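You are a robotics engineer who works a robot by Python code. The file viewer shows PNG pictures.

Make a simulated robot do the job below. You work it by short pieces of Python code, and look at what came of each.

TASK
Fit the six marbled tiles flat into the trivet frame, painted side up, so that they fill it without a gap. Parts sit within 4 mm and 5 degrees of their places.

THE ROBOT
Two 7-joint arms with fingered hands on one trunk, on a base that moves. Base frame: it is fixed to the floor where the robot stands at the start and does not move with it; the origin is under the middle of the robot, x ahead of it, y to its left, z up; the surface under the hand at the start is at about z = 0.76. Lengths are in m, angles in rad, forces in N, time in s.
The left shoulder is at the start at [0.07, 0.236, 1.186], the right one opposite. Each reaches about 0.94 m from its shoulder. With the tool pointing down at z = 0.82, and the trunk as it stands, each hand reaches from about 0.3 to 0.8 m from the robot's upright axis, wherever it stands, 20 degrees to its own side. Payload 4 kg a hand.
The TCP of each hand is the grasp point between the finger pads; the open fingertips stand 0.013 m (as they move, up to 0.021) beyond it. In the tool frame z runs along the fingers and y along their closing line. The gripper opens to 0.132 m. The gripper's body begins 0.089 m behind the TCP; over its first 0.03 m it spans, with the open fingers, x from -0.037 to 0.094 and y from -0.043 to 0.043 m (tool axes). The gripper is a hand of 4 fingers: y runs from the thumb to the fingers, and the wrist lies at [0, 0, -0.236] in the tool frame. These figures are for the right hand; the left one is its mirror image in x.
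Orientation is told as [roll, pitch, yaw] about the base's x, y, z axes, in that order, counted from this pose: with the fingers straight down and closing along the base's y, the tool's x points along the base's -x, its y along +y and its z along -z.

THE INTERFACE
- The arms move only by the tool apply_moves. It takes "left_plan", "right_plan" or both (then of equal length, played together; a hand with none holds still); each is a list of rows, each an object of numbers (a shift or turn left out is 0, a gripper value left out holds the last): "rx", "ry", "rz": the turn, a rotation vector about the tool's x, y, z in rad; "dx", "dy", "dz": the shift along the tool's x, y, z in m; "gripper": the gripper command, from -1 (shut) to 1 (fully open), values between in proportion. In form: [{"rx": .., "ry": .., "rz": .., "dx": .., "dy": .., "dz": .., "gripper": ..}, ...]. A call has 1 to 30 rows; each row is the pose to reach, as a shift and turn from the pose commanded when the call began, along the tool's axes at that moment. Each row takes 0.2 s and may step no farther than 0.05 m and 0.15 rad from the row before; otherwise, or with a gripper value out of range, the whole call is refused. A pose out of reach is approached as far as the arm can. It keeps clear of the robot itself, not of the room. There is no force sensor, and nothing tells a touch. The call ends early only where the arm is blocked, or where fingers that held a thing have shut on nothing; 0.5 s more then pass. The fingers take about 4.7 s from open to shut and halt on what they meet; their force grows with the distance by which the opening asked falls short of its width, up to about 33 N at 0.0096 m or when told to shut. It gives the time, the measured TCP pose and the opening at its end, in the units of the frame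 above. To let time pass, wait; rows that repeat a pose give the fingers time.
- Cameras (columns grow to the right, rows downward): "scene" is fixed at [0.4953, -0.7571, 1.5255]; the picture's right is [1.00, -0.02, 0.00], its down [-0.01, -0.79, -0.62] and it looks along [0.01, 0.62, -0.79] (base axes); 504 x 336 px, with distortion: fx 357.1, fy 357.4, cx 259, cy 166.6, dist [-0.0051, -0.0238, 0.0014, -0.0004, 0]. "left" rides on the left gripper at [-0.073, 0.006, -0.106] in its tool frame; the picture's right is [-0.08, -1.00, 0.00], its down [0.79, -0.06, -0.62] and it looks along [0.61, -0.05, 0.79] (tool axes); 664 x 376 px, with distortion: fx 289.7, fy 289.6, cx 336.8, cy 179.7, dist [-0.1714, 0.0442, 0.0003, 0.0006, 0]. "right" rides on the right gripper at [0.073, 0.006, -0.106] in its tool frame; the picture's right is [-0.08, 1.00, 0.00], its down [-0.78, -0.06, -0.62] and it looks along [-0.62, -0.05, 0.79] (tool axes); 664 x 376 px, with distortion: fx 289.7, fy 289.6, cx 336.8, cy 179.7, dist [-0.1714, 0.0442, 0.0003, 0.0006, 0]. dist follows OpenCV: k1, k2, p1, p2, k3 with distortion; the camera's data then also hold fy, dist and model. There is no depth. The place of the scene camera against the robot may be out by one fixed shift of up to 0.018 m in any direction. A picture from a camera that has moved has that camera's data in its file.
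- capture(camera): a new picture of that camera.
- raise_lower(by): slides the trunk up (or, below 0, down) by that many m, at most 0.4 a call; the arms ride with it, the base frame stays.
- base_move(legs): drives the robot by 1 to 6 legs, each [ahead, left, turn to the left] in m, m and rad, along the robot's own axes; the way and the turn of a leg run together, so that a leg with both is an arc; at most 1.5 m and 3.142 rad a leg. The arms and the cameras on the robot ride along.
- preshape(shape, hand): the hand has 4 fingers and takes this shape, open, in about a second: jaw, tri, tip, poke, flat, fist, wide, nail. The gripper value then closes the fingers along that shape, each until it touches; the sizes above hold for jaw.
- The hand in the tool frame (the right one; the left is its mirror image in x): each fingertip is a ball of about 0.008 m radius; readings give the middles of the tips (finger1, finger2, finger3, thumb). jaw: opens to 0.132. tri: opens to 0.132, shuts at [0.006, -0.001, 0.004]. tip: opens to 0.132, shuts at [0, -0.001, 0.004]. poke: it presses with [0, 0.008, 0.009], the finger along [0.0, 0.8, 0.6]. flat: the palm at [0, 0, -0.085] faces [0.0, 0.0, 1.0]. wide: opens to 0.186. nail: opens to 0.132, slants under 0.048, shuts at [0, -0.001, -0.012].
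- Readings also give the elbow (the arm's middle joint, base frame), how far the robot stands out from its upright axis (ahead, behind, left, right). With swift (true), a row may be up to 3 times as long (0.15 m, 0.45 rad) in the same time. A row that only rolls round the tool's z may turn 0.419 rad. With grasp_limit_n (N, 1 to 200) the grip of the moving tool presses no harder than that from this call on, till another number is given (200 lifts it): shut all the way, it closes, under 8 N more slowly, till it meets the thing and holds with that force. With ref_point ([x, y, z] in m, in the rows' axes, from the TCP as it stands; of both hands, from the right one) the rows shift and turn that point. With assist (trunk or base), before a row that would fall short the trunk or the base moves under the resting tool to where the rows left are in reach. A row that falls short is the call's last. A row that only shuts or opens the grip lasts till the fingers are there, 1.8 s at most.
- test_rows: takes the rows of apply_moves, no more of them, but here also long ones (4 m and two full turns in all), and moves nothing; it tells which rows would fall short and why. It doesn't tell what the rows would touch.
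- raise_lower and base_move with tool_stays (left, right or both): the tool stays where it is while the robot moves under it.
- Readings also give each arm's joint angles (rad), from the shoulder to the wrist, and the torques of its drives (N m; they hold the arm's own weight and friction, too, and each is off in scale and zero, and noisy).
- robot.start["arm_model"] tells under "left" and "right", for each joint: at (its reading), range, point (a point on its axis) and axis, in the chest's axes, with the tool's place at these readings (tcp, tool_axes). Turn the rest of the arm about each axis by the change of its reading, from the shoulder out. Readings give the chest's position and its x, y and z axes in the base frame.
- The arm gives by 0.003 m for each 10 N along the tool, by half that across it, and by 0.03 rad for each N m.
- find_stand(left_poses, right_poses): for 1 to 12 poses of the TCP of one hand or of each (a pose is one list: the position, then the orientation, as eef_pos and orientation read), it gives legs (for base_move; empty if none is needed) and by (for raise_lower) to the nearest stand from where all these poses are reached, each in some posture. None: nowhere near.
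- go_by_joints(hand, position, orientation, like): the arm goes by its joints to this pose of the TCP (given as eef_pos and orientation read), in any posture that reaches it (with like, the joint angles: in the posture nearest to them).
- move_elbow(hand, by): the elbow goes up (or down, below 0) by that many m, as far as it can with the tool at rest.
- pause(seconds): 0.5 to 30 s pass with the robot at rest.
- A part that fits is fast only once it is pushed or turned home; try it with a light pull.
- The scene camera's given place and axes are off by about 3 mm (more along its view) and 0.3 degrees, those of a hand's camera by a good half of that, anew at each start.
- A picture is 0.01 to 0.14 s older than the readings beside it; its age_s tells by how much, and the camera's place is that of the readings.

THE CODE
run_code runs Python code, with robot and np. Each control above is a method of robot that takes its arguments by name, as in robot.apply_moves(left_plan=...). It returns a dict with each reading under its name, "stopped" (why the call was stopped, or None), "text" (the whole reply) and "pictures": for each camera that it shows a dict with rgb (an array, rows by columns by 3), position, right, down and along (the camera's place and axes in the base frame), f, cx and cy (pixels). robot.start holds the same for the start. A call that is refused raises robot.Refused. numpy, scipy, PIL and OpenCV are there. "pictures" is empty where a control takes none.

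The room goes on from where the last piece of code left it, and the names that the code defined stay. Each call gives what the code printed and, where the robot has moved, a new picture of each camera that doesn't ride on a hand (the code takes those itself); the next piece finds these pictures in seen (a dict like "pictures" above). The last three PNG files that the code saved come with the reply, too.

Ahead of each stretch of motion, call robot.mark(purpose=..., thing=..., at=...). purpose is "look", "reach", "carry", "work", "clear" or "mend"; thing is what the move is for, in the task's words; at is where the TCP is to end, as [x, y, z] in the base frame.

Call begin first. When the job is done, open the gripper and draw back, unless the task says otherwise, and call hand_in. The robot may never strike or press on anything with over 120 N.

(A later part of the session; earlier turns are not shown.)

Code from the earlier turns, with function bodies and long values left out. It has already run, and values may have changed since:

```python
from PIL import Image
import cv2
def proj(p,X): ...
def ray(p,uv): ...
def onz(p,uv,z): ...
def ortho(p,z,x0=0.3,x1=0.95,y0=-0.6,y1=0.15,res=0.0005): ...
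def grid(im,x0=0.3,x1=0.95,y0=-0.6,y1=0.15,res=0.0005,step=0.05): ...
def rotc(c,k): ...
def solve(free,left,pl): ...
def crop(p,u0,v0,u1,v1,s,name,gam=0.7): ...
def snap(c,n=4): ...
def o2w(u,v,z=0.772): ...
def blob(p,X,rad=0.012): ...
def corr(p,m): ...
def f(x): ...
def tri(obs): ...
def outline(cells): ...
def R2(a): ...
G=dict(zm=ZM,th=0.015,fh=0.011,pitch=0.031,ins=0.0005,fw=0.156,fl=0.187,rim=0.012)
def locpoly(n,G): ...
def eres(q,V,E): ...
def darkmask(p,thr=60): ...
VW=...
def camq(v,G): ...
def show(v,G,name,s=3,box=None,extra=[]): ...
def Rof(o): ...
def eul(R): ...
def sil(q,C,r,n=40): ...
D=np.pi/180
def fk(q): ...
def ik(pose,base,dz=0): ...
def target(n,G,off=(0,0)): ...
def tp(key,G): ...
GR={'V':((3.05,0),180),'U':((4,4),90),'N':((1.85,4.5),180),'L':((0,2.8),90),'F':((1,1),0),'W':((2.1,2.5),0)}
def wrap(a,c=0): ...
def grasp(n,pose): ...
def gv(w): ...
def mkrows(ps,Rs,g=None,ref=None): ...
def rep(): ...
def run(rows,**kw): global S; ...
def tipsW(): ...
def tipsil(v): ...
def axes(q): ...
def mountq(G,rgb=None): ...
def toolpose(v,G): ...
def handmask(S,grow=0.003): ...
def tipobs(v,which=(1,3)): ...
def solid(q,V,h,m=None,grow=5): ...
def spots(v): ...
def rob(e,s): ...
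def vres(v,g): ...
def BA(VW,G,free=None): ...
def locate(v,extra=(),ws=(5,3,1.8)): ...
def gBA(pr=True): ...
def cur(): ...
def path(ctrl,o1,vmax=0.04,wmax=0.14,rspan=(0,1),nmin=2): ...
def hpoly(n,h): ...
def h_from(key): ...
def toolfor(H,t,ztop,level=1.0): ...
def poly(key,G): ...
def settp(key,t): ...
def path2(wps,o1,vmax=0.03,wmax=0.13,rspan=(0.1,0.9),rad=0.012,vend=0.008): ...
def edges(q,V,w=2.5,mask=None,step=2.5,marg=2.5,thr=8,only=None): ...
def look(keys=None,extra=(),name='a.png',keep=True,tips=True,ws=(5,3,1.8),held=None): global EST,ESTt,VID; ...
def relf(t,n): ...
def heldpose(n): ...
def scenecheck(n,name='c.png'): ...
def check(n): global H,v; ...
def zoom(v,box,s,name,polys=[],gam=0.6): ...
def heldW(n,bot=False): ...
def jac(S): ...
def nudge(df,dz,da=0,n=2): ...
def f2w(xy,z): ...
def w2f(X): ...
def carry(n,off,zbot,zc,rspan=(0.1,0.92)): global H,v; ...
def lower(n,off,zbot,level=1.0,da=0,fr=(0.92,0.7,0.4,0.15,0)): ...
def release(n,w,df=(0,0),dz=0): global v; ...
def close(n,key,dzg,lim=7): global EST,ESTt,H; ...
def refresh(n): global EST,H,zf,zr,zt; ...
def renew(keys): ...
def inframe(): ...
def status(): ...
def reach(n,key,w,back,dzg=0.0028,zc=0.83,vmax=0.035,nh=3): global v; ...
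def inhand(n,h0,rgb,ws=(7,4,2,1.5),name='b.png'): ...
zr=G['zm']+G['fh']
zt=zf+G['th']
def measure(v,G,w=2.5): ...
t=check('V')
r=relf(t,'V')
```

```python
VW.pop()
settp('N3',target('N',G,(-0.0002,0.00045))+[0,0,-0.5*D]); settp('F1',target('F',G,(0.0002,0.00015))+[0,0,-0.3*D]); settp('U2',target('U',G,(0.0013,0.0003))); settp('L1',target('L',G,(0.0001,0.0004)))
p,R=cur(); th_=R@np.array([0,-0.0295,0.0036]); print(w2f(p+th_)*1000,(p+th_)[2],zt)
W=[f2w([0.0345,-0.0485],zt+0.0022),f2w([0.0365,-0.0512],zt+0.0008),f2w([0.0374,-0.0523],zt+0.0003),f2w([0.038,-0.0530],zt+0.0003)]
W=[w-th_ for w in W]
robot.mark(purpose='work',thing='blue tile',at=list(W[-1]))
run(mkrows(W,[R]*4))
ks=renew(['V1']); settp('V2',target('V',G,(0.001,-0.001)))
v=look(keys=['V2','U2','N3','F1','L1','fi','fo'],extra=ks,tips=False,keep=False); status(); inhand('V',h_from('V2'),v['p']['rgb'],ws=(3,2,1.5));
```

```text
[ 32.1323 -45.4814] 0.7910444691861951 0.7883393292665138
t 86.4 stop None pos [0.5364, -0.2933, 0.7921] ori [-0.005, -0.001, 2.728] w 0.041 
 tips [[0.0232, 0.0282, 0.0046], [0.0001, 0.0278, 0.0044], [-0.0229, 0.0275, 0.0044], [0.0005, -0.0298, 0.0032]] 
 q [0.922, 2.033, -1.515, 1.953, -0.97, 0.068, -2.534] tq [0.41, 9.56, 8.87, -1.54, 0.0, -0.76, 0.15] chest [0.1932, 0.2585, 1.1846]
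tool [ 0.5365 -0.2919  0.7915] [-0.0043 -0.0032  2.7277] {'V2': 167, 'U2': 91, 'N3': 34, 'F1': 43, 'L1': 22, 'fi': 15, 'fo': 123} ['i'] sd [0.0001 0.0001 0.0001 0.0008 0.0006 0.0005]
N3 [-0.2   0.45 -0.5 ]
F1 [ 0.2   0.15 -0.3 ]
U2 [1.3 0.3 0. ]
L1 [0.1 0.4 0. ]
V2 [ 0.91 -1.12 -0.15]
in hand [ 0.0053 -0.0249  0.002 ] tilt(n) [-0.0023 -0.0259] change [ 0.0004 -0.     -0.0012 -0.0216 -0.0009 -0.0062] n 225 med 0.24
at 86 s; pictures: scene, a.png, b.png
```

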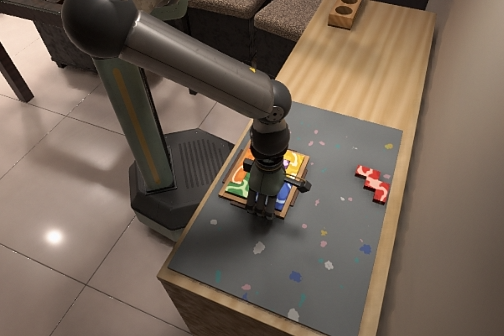

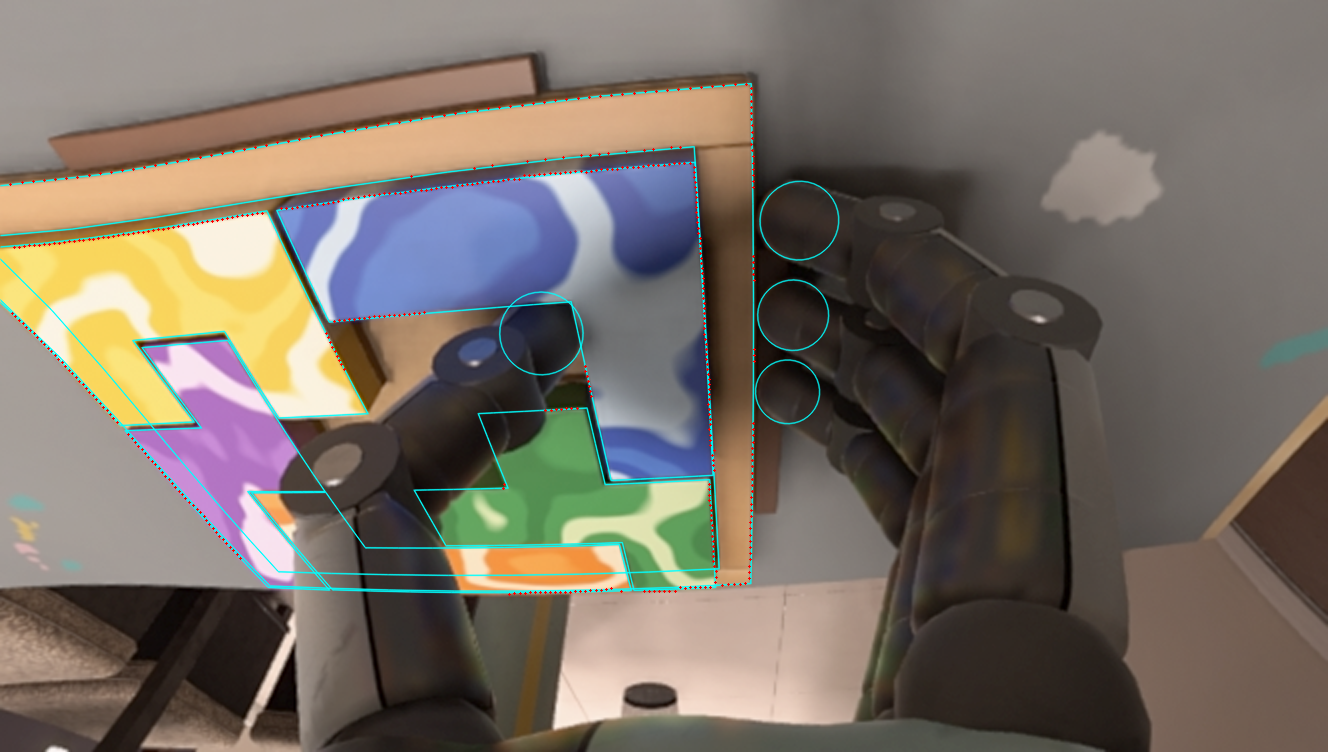

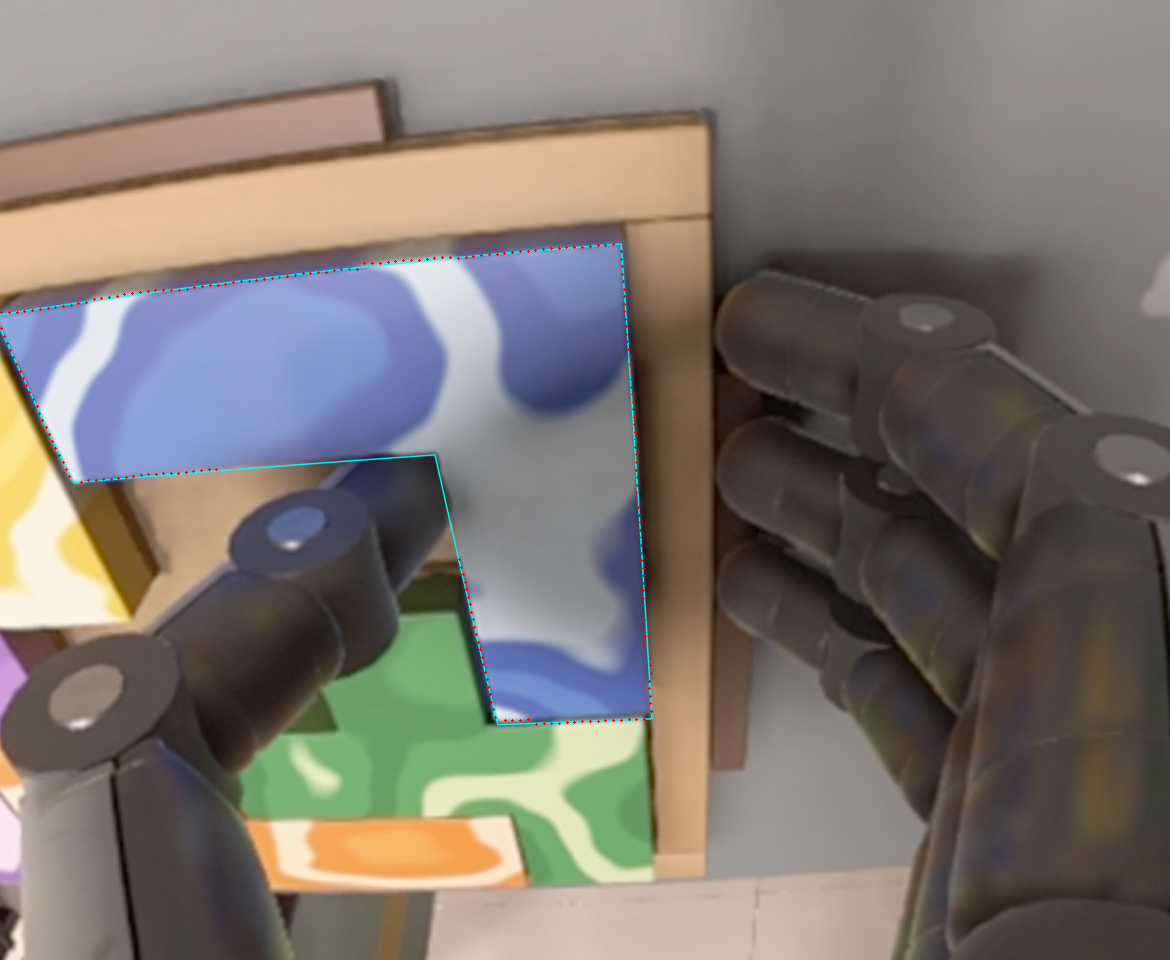

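```python
v['p']=snap('right',10)
zoom(v,(270,195,390,300),10,'a.png',[(poly('V2',G),(0,255,255)),(poly('F1',G),(255,0,0)),(poly('fi',G),(0,0,255))],gam=0.9)
zoom(v,(100,80,220,185),10,'b.png',[(poly('V2',G),(0,255,255)),(poly('U2',G),(255,0,0)),(poly('fi',G),(0,0,255))],gam=0.9)
zoom(v,(280,40,400,145),10,'c.png',[(poly('V2',G),(0,255,255)),(poly('fi',G),(0,0,255))],gam=0.7)
```

```text
at 86 s; pictures: a.png, b.png, c.png
```

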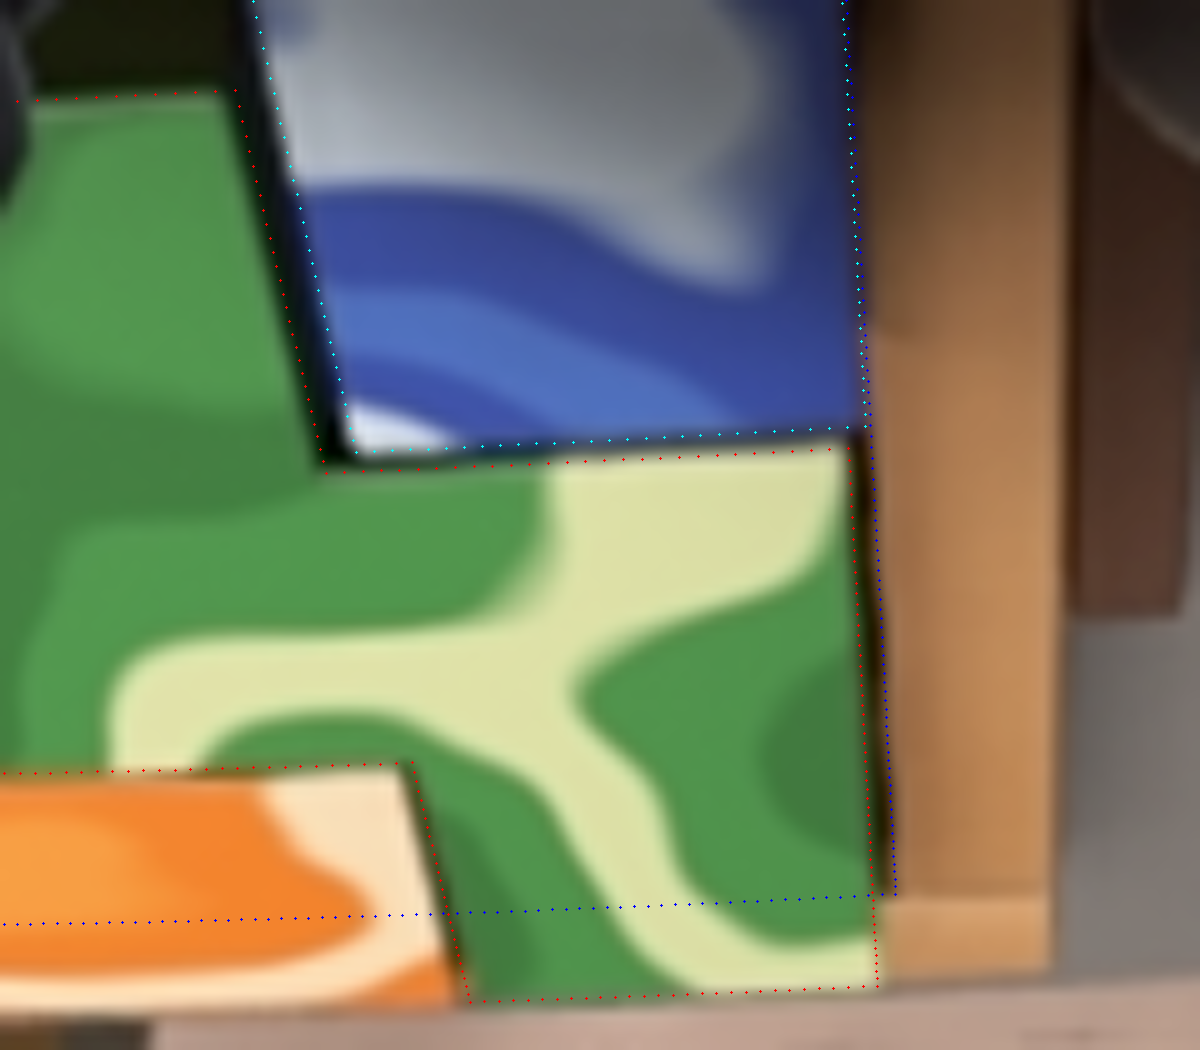

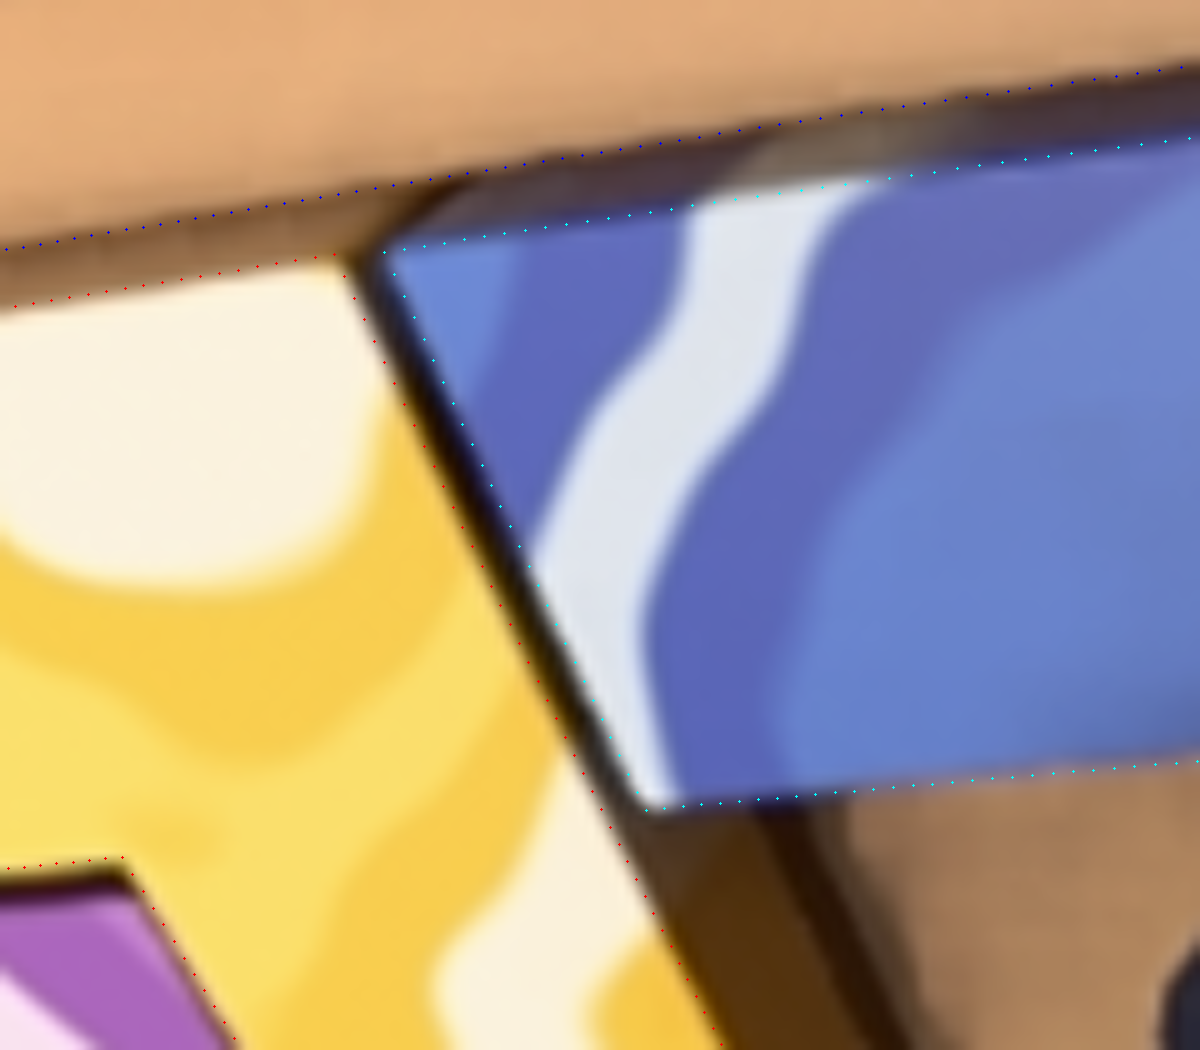

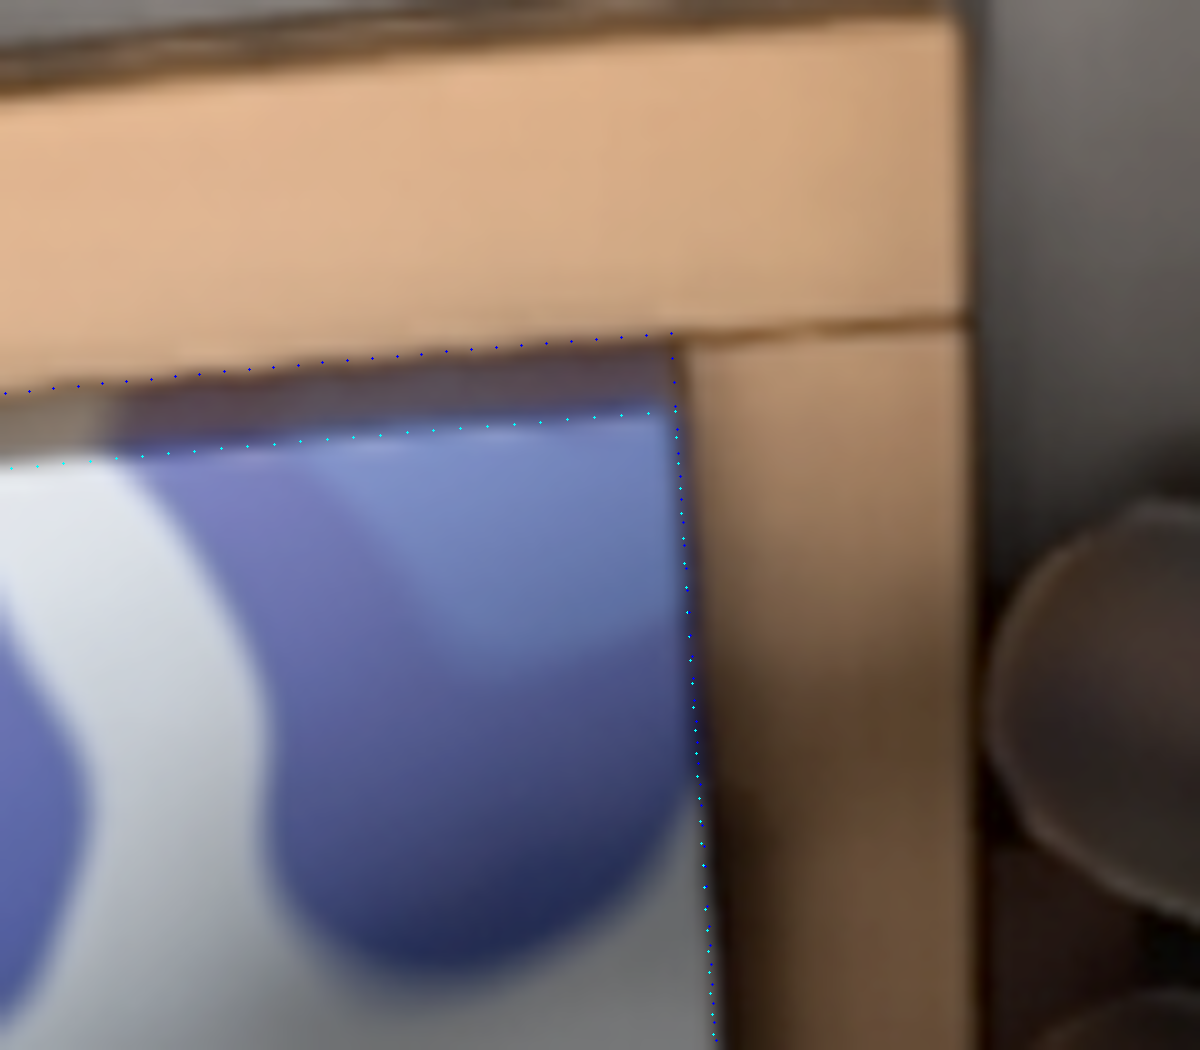

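```python
GR['W']=((2.13,2.5),0)
a=grasp('W',tp('W0',G)); p,R=cur()
robot.mark(purpose='reach',thing='red tile',at=[a[0],a[1],0.785])
b=R2(G['f_a'])@np.array([-0.005,0.005])
ps,Rs=path2([[p[0]+b[0],p[1]+b[1],0.835],[0.60,-0.262,0.84]],[0,0,128*D],rad=0.025,rspan=(0.25,1),vend=0.006)
ps[0,:2]+=b*0.4; ps[1,:2]+=b*0.3
run(mkrows(ps,Rs)); S=robot.preshape(shape='tip',hand='right'); rep()
ks=renew(inframe()); v=look(extra=ks,ws=(3,2,1.5)); status()
def hole(v,name='b.png',W=None):
    q=camq(v,G); res=0.00018; xs=np.arange(-0.095,0.095,res); ys=np.arange(0.11,-0.11,-res); X,Y=np.meshgrid(xs,ys)
    Pw=np.stack([X,Y],-1)@R2(G['f_a']).T+[G['f_x'],G['f_y']]; uv=proj(q,np.dstack([Pw,np.full(X.shape,zt)])).astype(np.float32)
    im=cv2.remap((255*(q['rgb']/255.)**0.8).astype(np.uint8),uv[...,0],uv[...,1],cv2.INTER_CUBIC)
    for V,col in [(poly(k,G),(0,255,255)) for k in inframe()]+([(W,(255,0,0))] if W is not None else []):
        V=w2f(V)
        for i in range(len(V)):
            for x in np.linspace(V[i],V[(i+1)%len(V)],int(np.linalg.norm(V[i]-V[(i+1)%len(V)])/0.002)): cv2.circle(im,(int(round((x[0]+0.095)/res)),int(round((0.11-x[1])/res))),1,col,-1)
    Image.fromarray(im).save(name)
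hole(v); scenecheck(None)
```

```text
t 88.5 stop None pos [0.6004, -0.2602, 0.8419] ori [0.004, -0.002, 2.241] w 0.0402 
 tips [[0.0232, 0.0282, 0.0046], [0.0001, 0.0278, 0.0044], [-0.0229, 0.0275, 0.0044], [0.0003, -0.0291, 0.0024]] 
 q [0.974, 1.916, -1.279, 1.93, -1.246, 0.08, -1.937] tq [3.38, 8.67, 9.84, -0.46, -0.14, -0.13, 0.0] chest [0.1943, 0.2592, 1.1873]
t 89.4 stop None pos [0.6003, -0.2603, 0.8421] ori [0.004, -0.002, 2.243] w 0.1315 
 tips [[0.023, 0.0942, -0.0062], [-0.0002, 0.0731, 0.0056], [-0.023, 0.0942, -0.006], [-0.0005, -0.0709, 0.0047]] 
 q [0.974, 1.916, -1.278, 1.93, -1.246, 0.08, -1.939] tq [3.66, 8.29, 9.38, -0.73, -0.1, -0.12, 0.06] chest [0.1942, 0.2593, 1.1873]
tool [ 0.5997 -0.2612  0.8413] [0.0028 0.0005 2.2405] {'W0': 45, 'N4': 46, 'F2': 50, 'U3': 88, 'L2': 64, 'V3': 141, 'fo': 133} ['m', 'r'] sd [0.0002 0.0001 0.0001 0.0007 0.0008 0.0004]
N4 [-1.22  0.65 -0.37]
F2 [ 0.39  0.68 -0.02]
U3 [ 1.21  0.71 -0.07]
L2 [-0.57  0.31  0.43]
V3 [ 1.1  -0.89 -0.17]
at 89 s; pictures: scene, a.png, b.png, c.png
```

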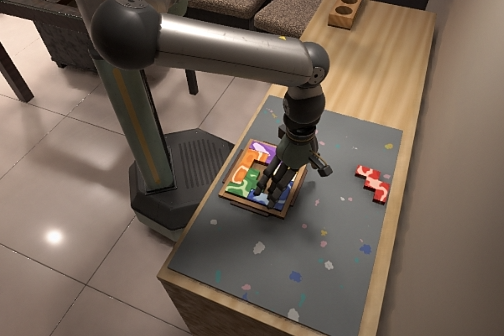

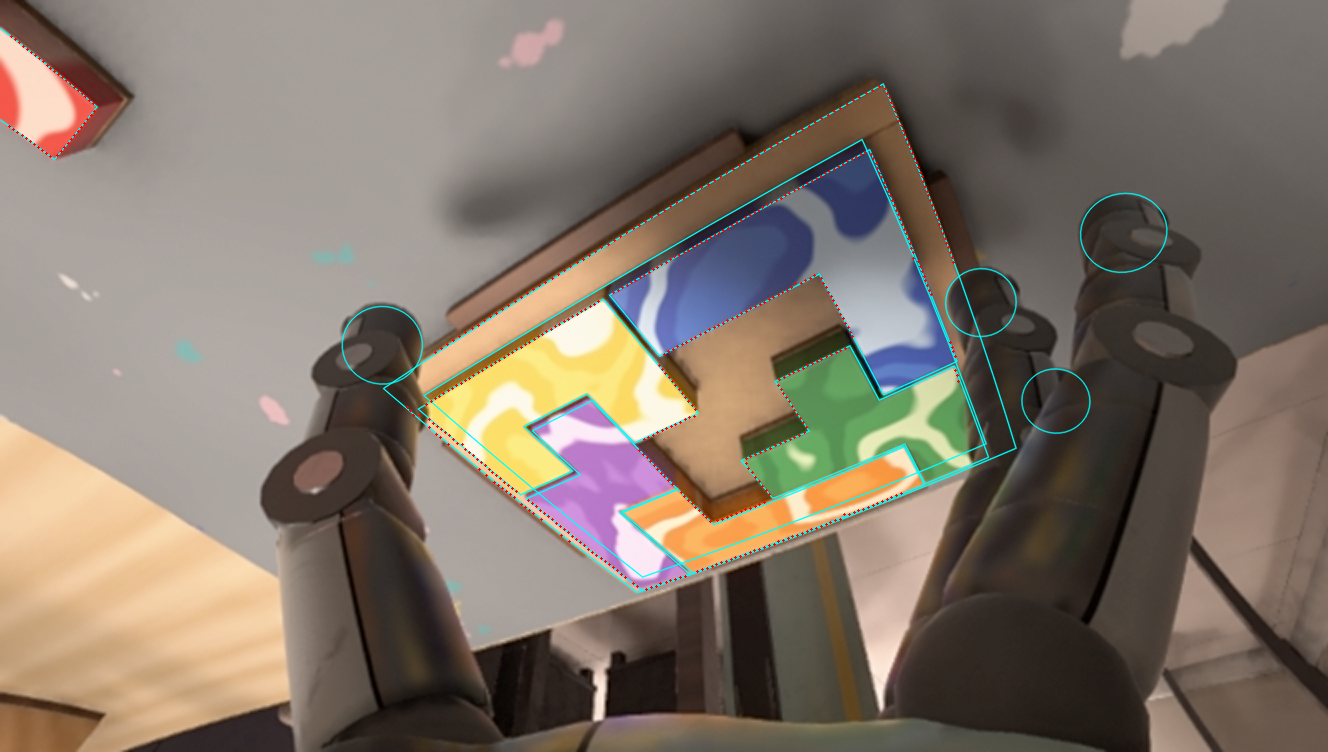

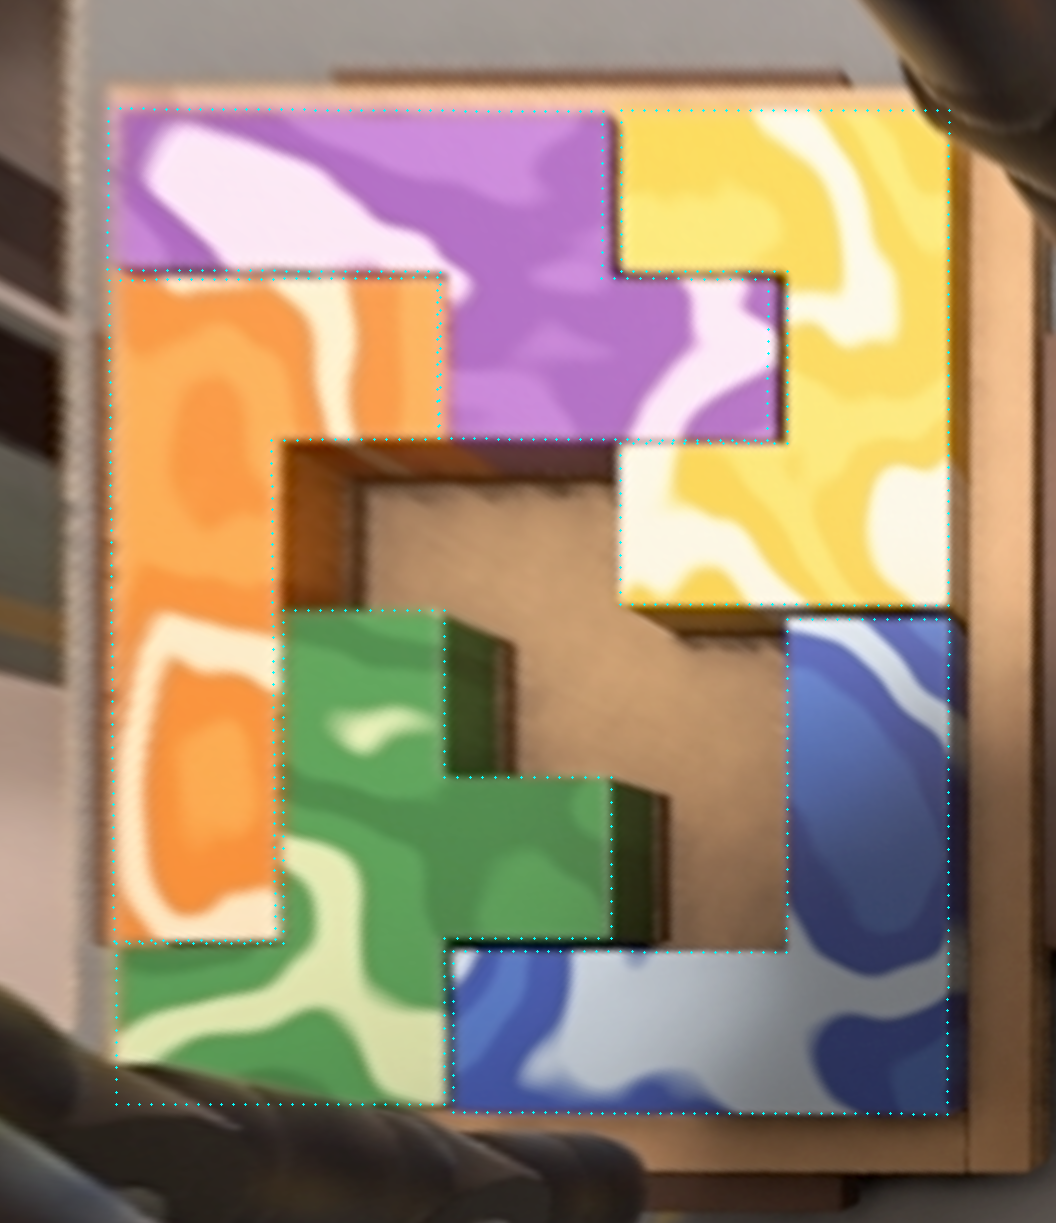

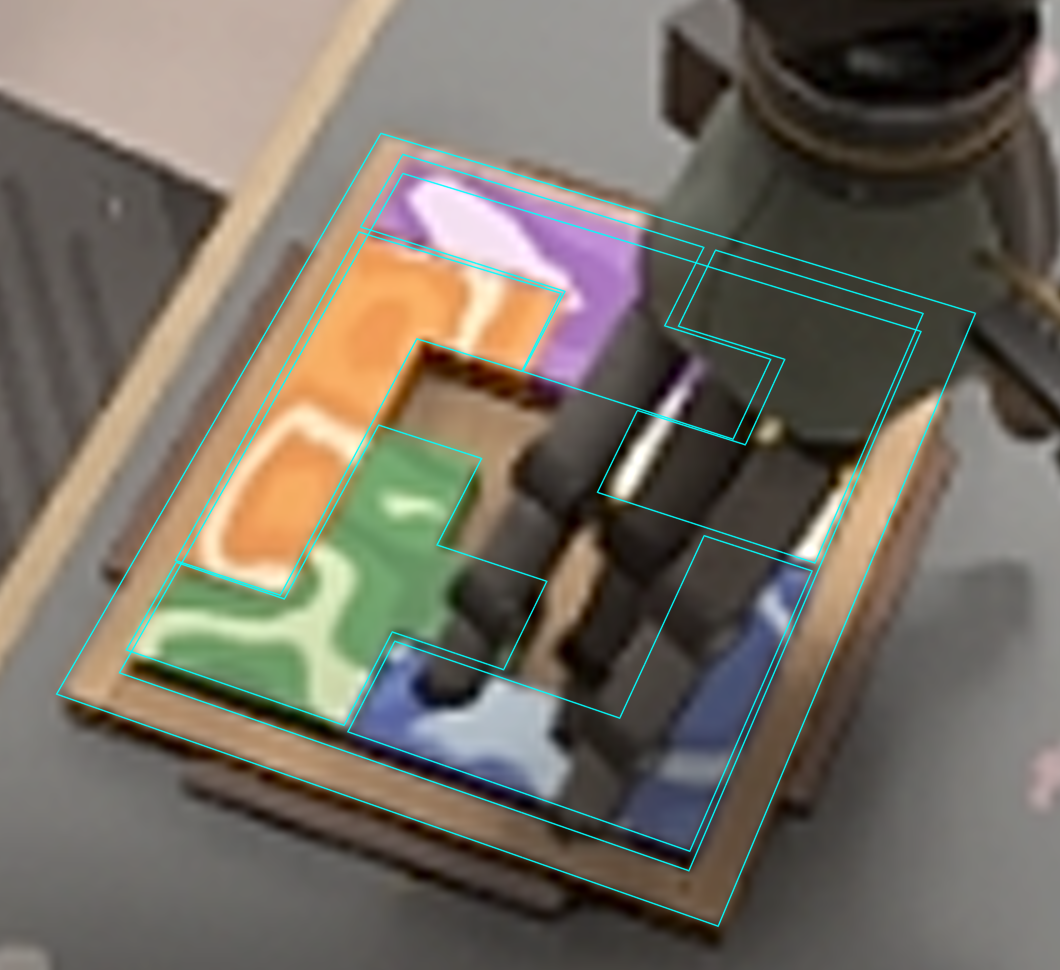

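```python
a=grasp('W',tp('W0',G)); zg=G['zm']+G['th']+0.0035; print(a)
ps,Rs=path2([[a[0],a[1],0.835],[a[0],a[1],zg]],[0,0,a[2]],vmax=0.035,wmax=0.145,rad=0.025,rspan=(0.0,0.72))
rows=mkrows(ps,Rs,gv(0.072)); t=robot.test_rows(right_plan=rows); print(len(rows),t['text'][:200]); assert 'every row' in t['text']
run(rows); v=look(extra=['W0'],tips=False); print(grasp('W',tp('W0',G)),zg)
```

```text
[ 0.8122 -0.2231 -0.4351]
22 every row is in reach
right fingertips at the last pose, as now bent (base frame): [[0.832, -0.128, 0.792], [0.844, -0.158, 0.78], [0.874, -0.147, 0.792], [0.783, -0.288, 0.781]]
t 95.8 stop None pos [0.8119, -0.2219, 0.786] ori [0.0, 0.002, -0.438] w 0.0721 
 tips [[0.0227, 0.1018, -0.0104], [-0.0002, 0.0435, 0.0054], [-0.0227, 0.0998, -0.009], [-0.0001, -0.0463, 0.0045]] 
 q [1.571, 1.22, -1.88, 1.143, -1.286, 0.126, 0.625] tq [17.41, -0.35, 8.65, -0.82, -0.16, -0.11, 0.09] chest [0.1944, 0.2591, 1.1856]
tool [ 0.813  -0.2226  0.7855] [-0.0001  0.003  -0.438 ] {'W0': 244} ['k', 'n', 't'] sd [0.0001 0.0002 0.0001 0.0011 0.0007 0.0006]
[ 0.8127 -0.2228 -0.4354] 0.7866877240113485
at 96 s; pictures: scene, a.png
```

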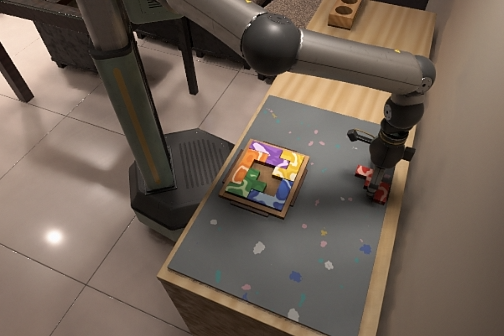

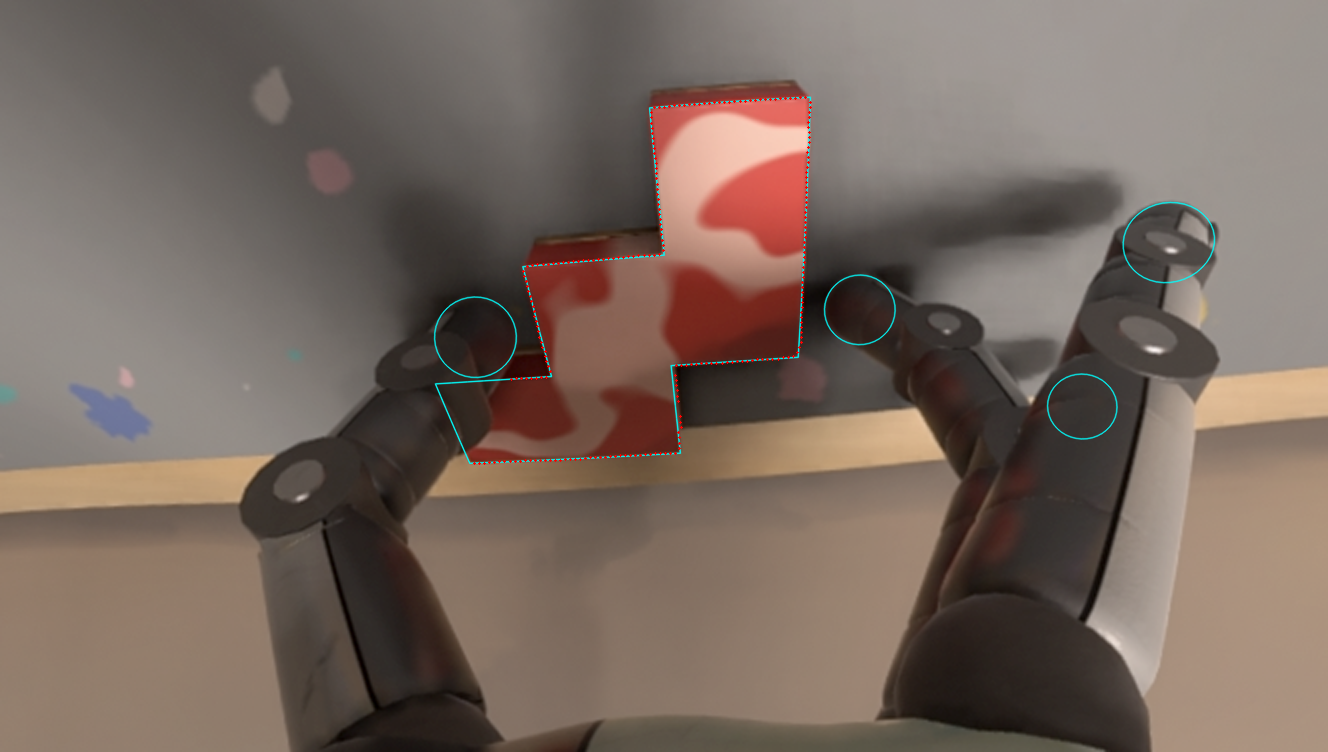

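```python
close('W','W0',0.0023,lim=7)
```

```text
t 97.3 stop None pos [0.8119, -0.222, 0.7859] ori [0.0, 0.002, -0.438] w 0.054 
 tips [[0.0229, 0.0918, -0.0026], [0.0, 0.0334, 0.0048], [-0.0226, 0.0948, -0.0066], [0.0004, -0.0377, 0.0039]] 
 q [1.571, 1.22, -1.88, 1.143, -1.286, 0.126, 0.625] tq [17.12, 0.19, 8.55, -1.02, -0.14, 0.01, 0.07] chest [0.1944, 0.2591, 1.1856]
in hand [-0.0021 -0.0097  0.0024] tilt(n) [ 0.0074 -0.0011] change [-0.0001 -0.0004  0.0002 -0.001  -0.0044  0.0013] n 194 med 0.16
at 97 s; pictures: scene, b.png
```

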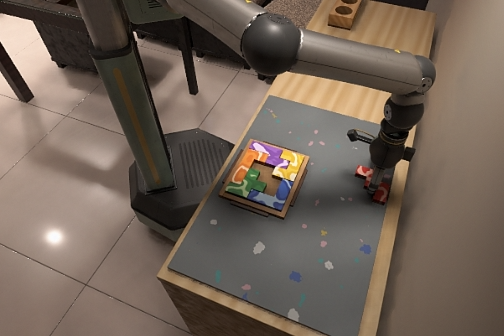

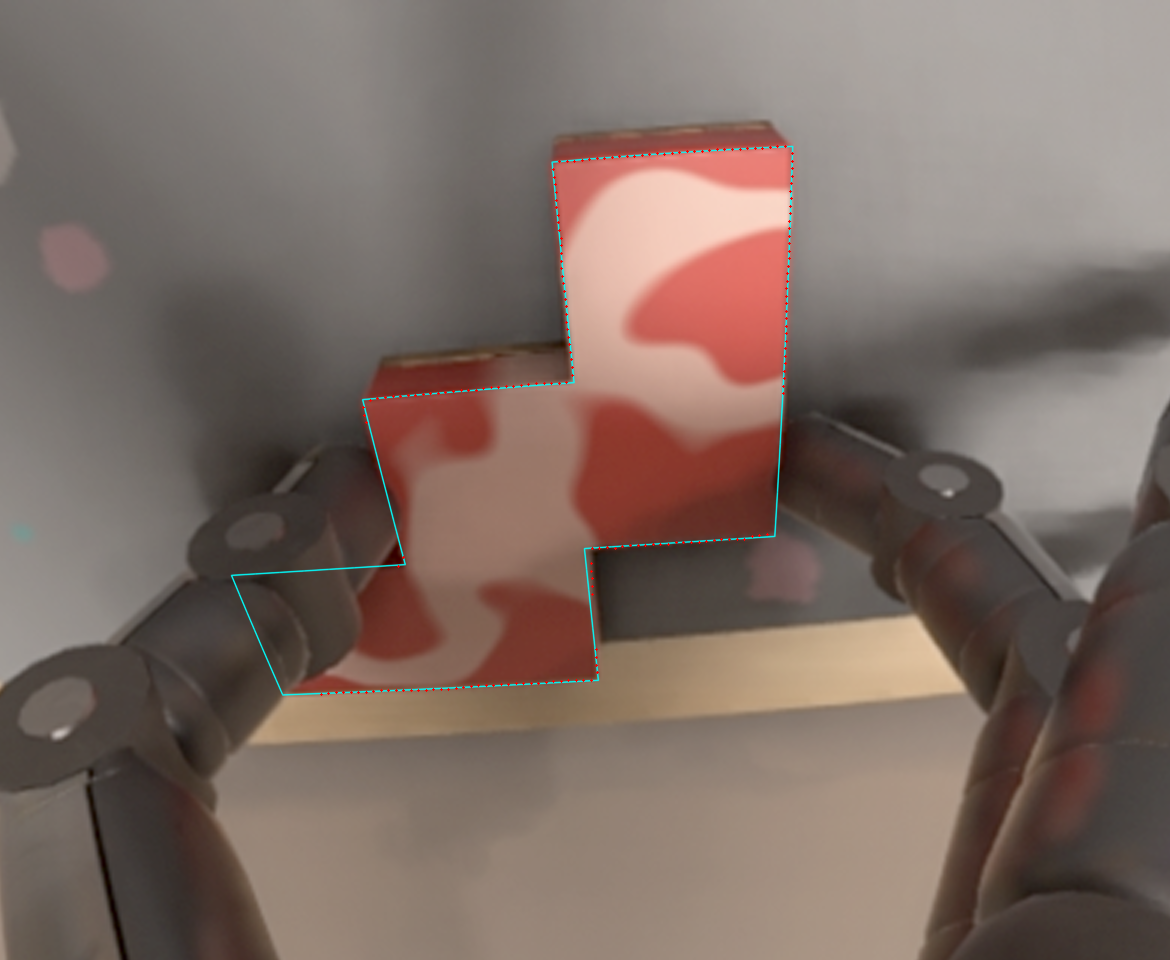

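```python
settp('N4',target('N',G,(-0.0002,0.0005))+[0,0,-0.4*D]); settp('L2',target('L',G,(0.0,0.0004))); settp('F2',target('F',G,(0.0003,0.0004))+[0,0,-0.15*D])
carry('W',(0.0007,0.0004),zt+0.003,0.8145)
hole(v,'c.png',heldW('W',True))
```

```text
[ 0.5395 -0.2015  0.8084] [-0.      0.     -0.4104]
13 every row is in reach
right fingertips at the last pose, as now bent (base frame): [[0.555, -0.109, 0.81], [0.553, -0.171, 0.802], [0.598, -0.125, 0.813], [0.524, -0.237, 0.803]]
t 100.4 stop None pos [0.5396, -0.2033, 0.8077] ori [-0.003, -0.006, -0.41] w 0.054 
 tips [[0.0234, 0.078, 0.0043], [0.0, 0.0334, 0.0048], [-0.0223, 0.078, 0.0029], [0.0004, -0.0377, 0.0039]] 
 q [1.265, 2.0, -1.613, 2.206, -1.23, -0.094, 0.846] tq [0.87, 4.31, 8.54, 0.65, -0.03, 0.1, 0.01] chest [0.1932, 0.2589, 1.1848]
in hand [-0.0028 -0.0091  0.0035] tilt(n) [ 0.002  -0.0116] change [-0.0007  0.0006  0.0011 -0.0104  0.0053 -0.0163] n 194 med 0.26
tool [ 0.5387 -0.2028  0.8079] [-0.0013 -0.0082 -0.4089] {'N4': 30, 'F2': 69, 'U3': 15, 'L2': 25, 'V3': 55, 'fo': 68} ['c', 'd', 'f', 'n', 't'] sd [0.0001 0.0001 0.0001 0.0006 0.0007 0.0005]
W off nominal (mm,mm,deg) [ 1.3  -0.43  1.02] tilt [-0.0135 -0.0054] bottom over rim (mm) [ 9.3  9.6  9.3  9.7  9.3  9.6 10.2  9.9 10.2  9.6] tips over rim [15.2 15.  17.  14.5]
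at 100 s; pictures: scene, b.png, a.png, c.png
```

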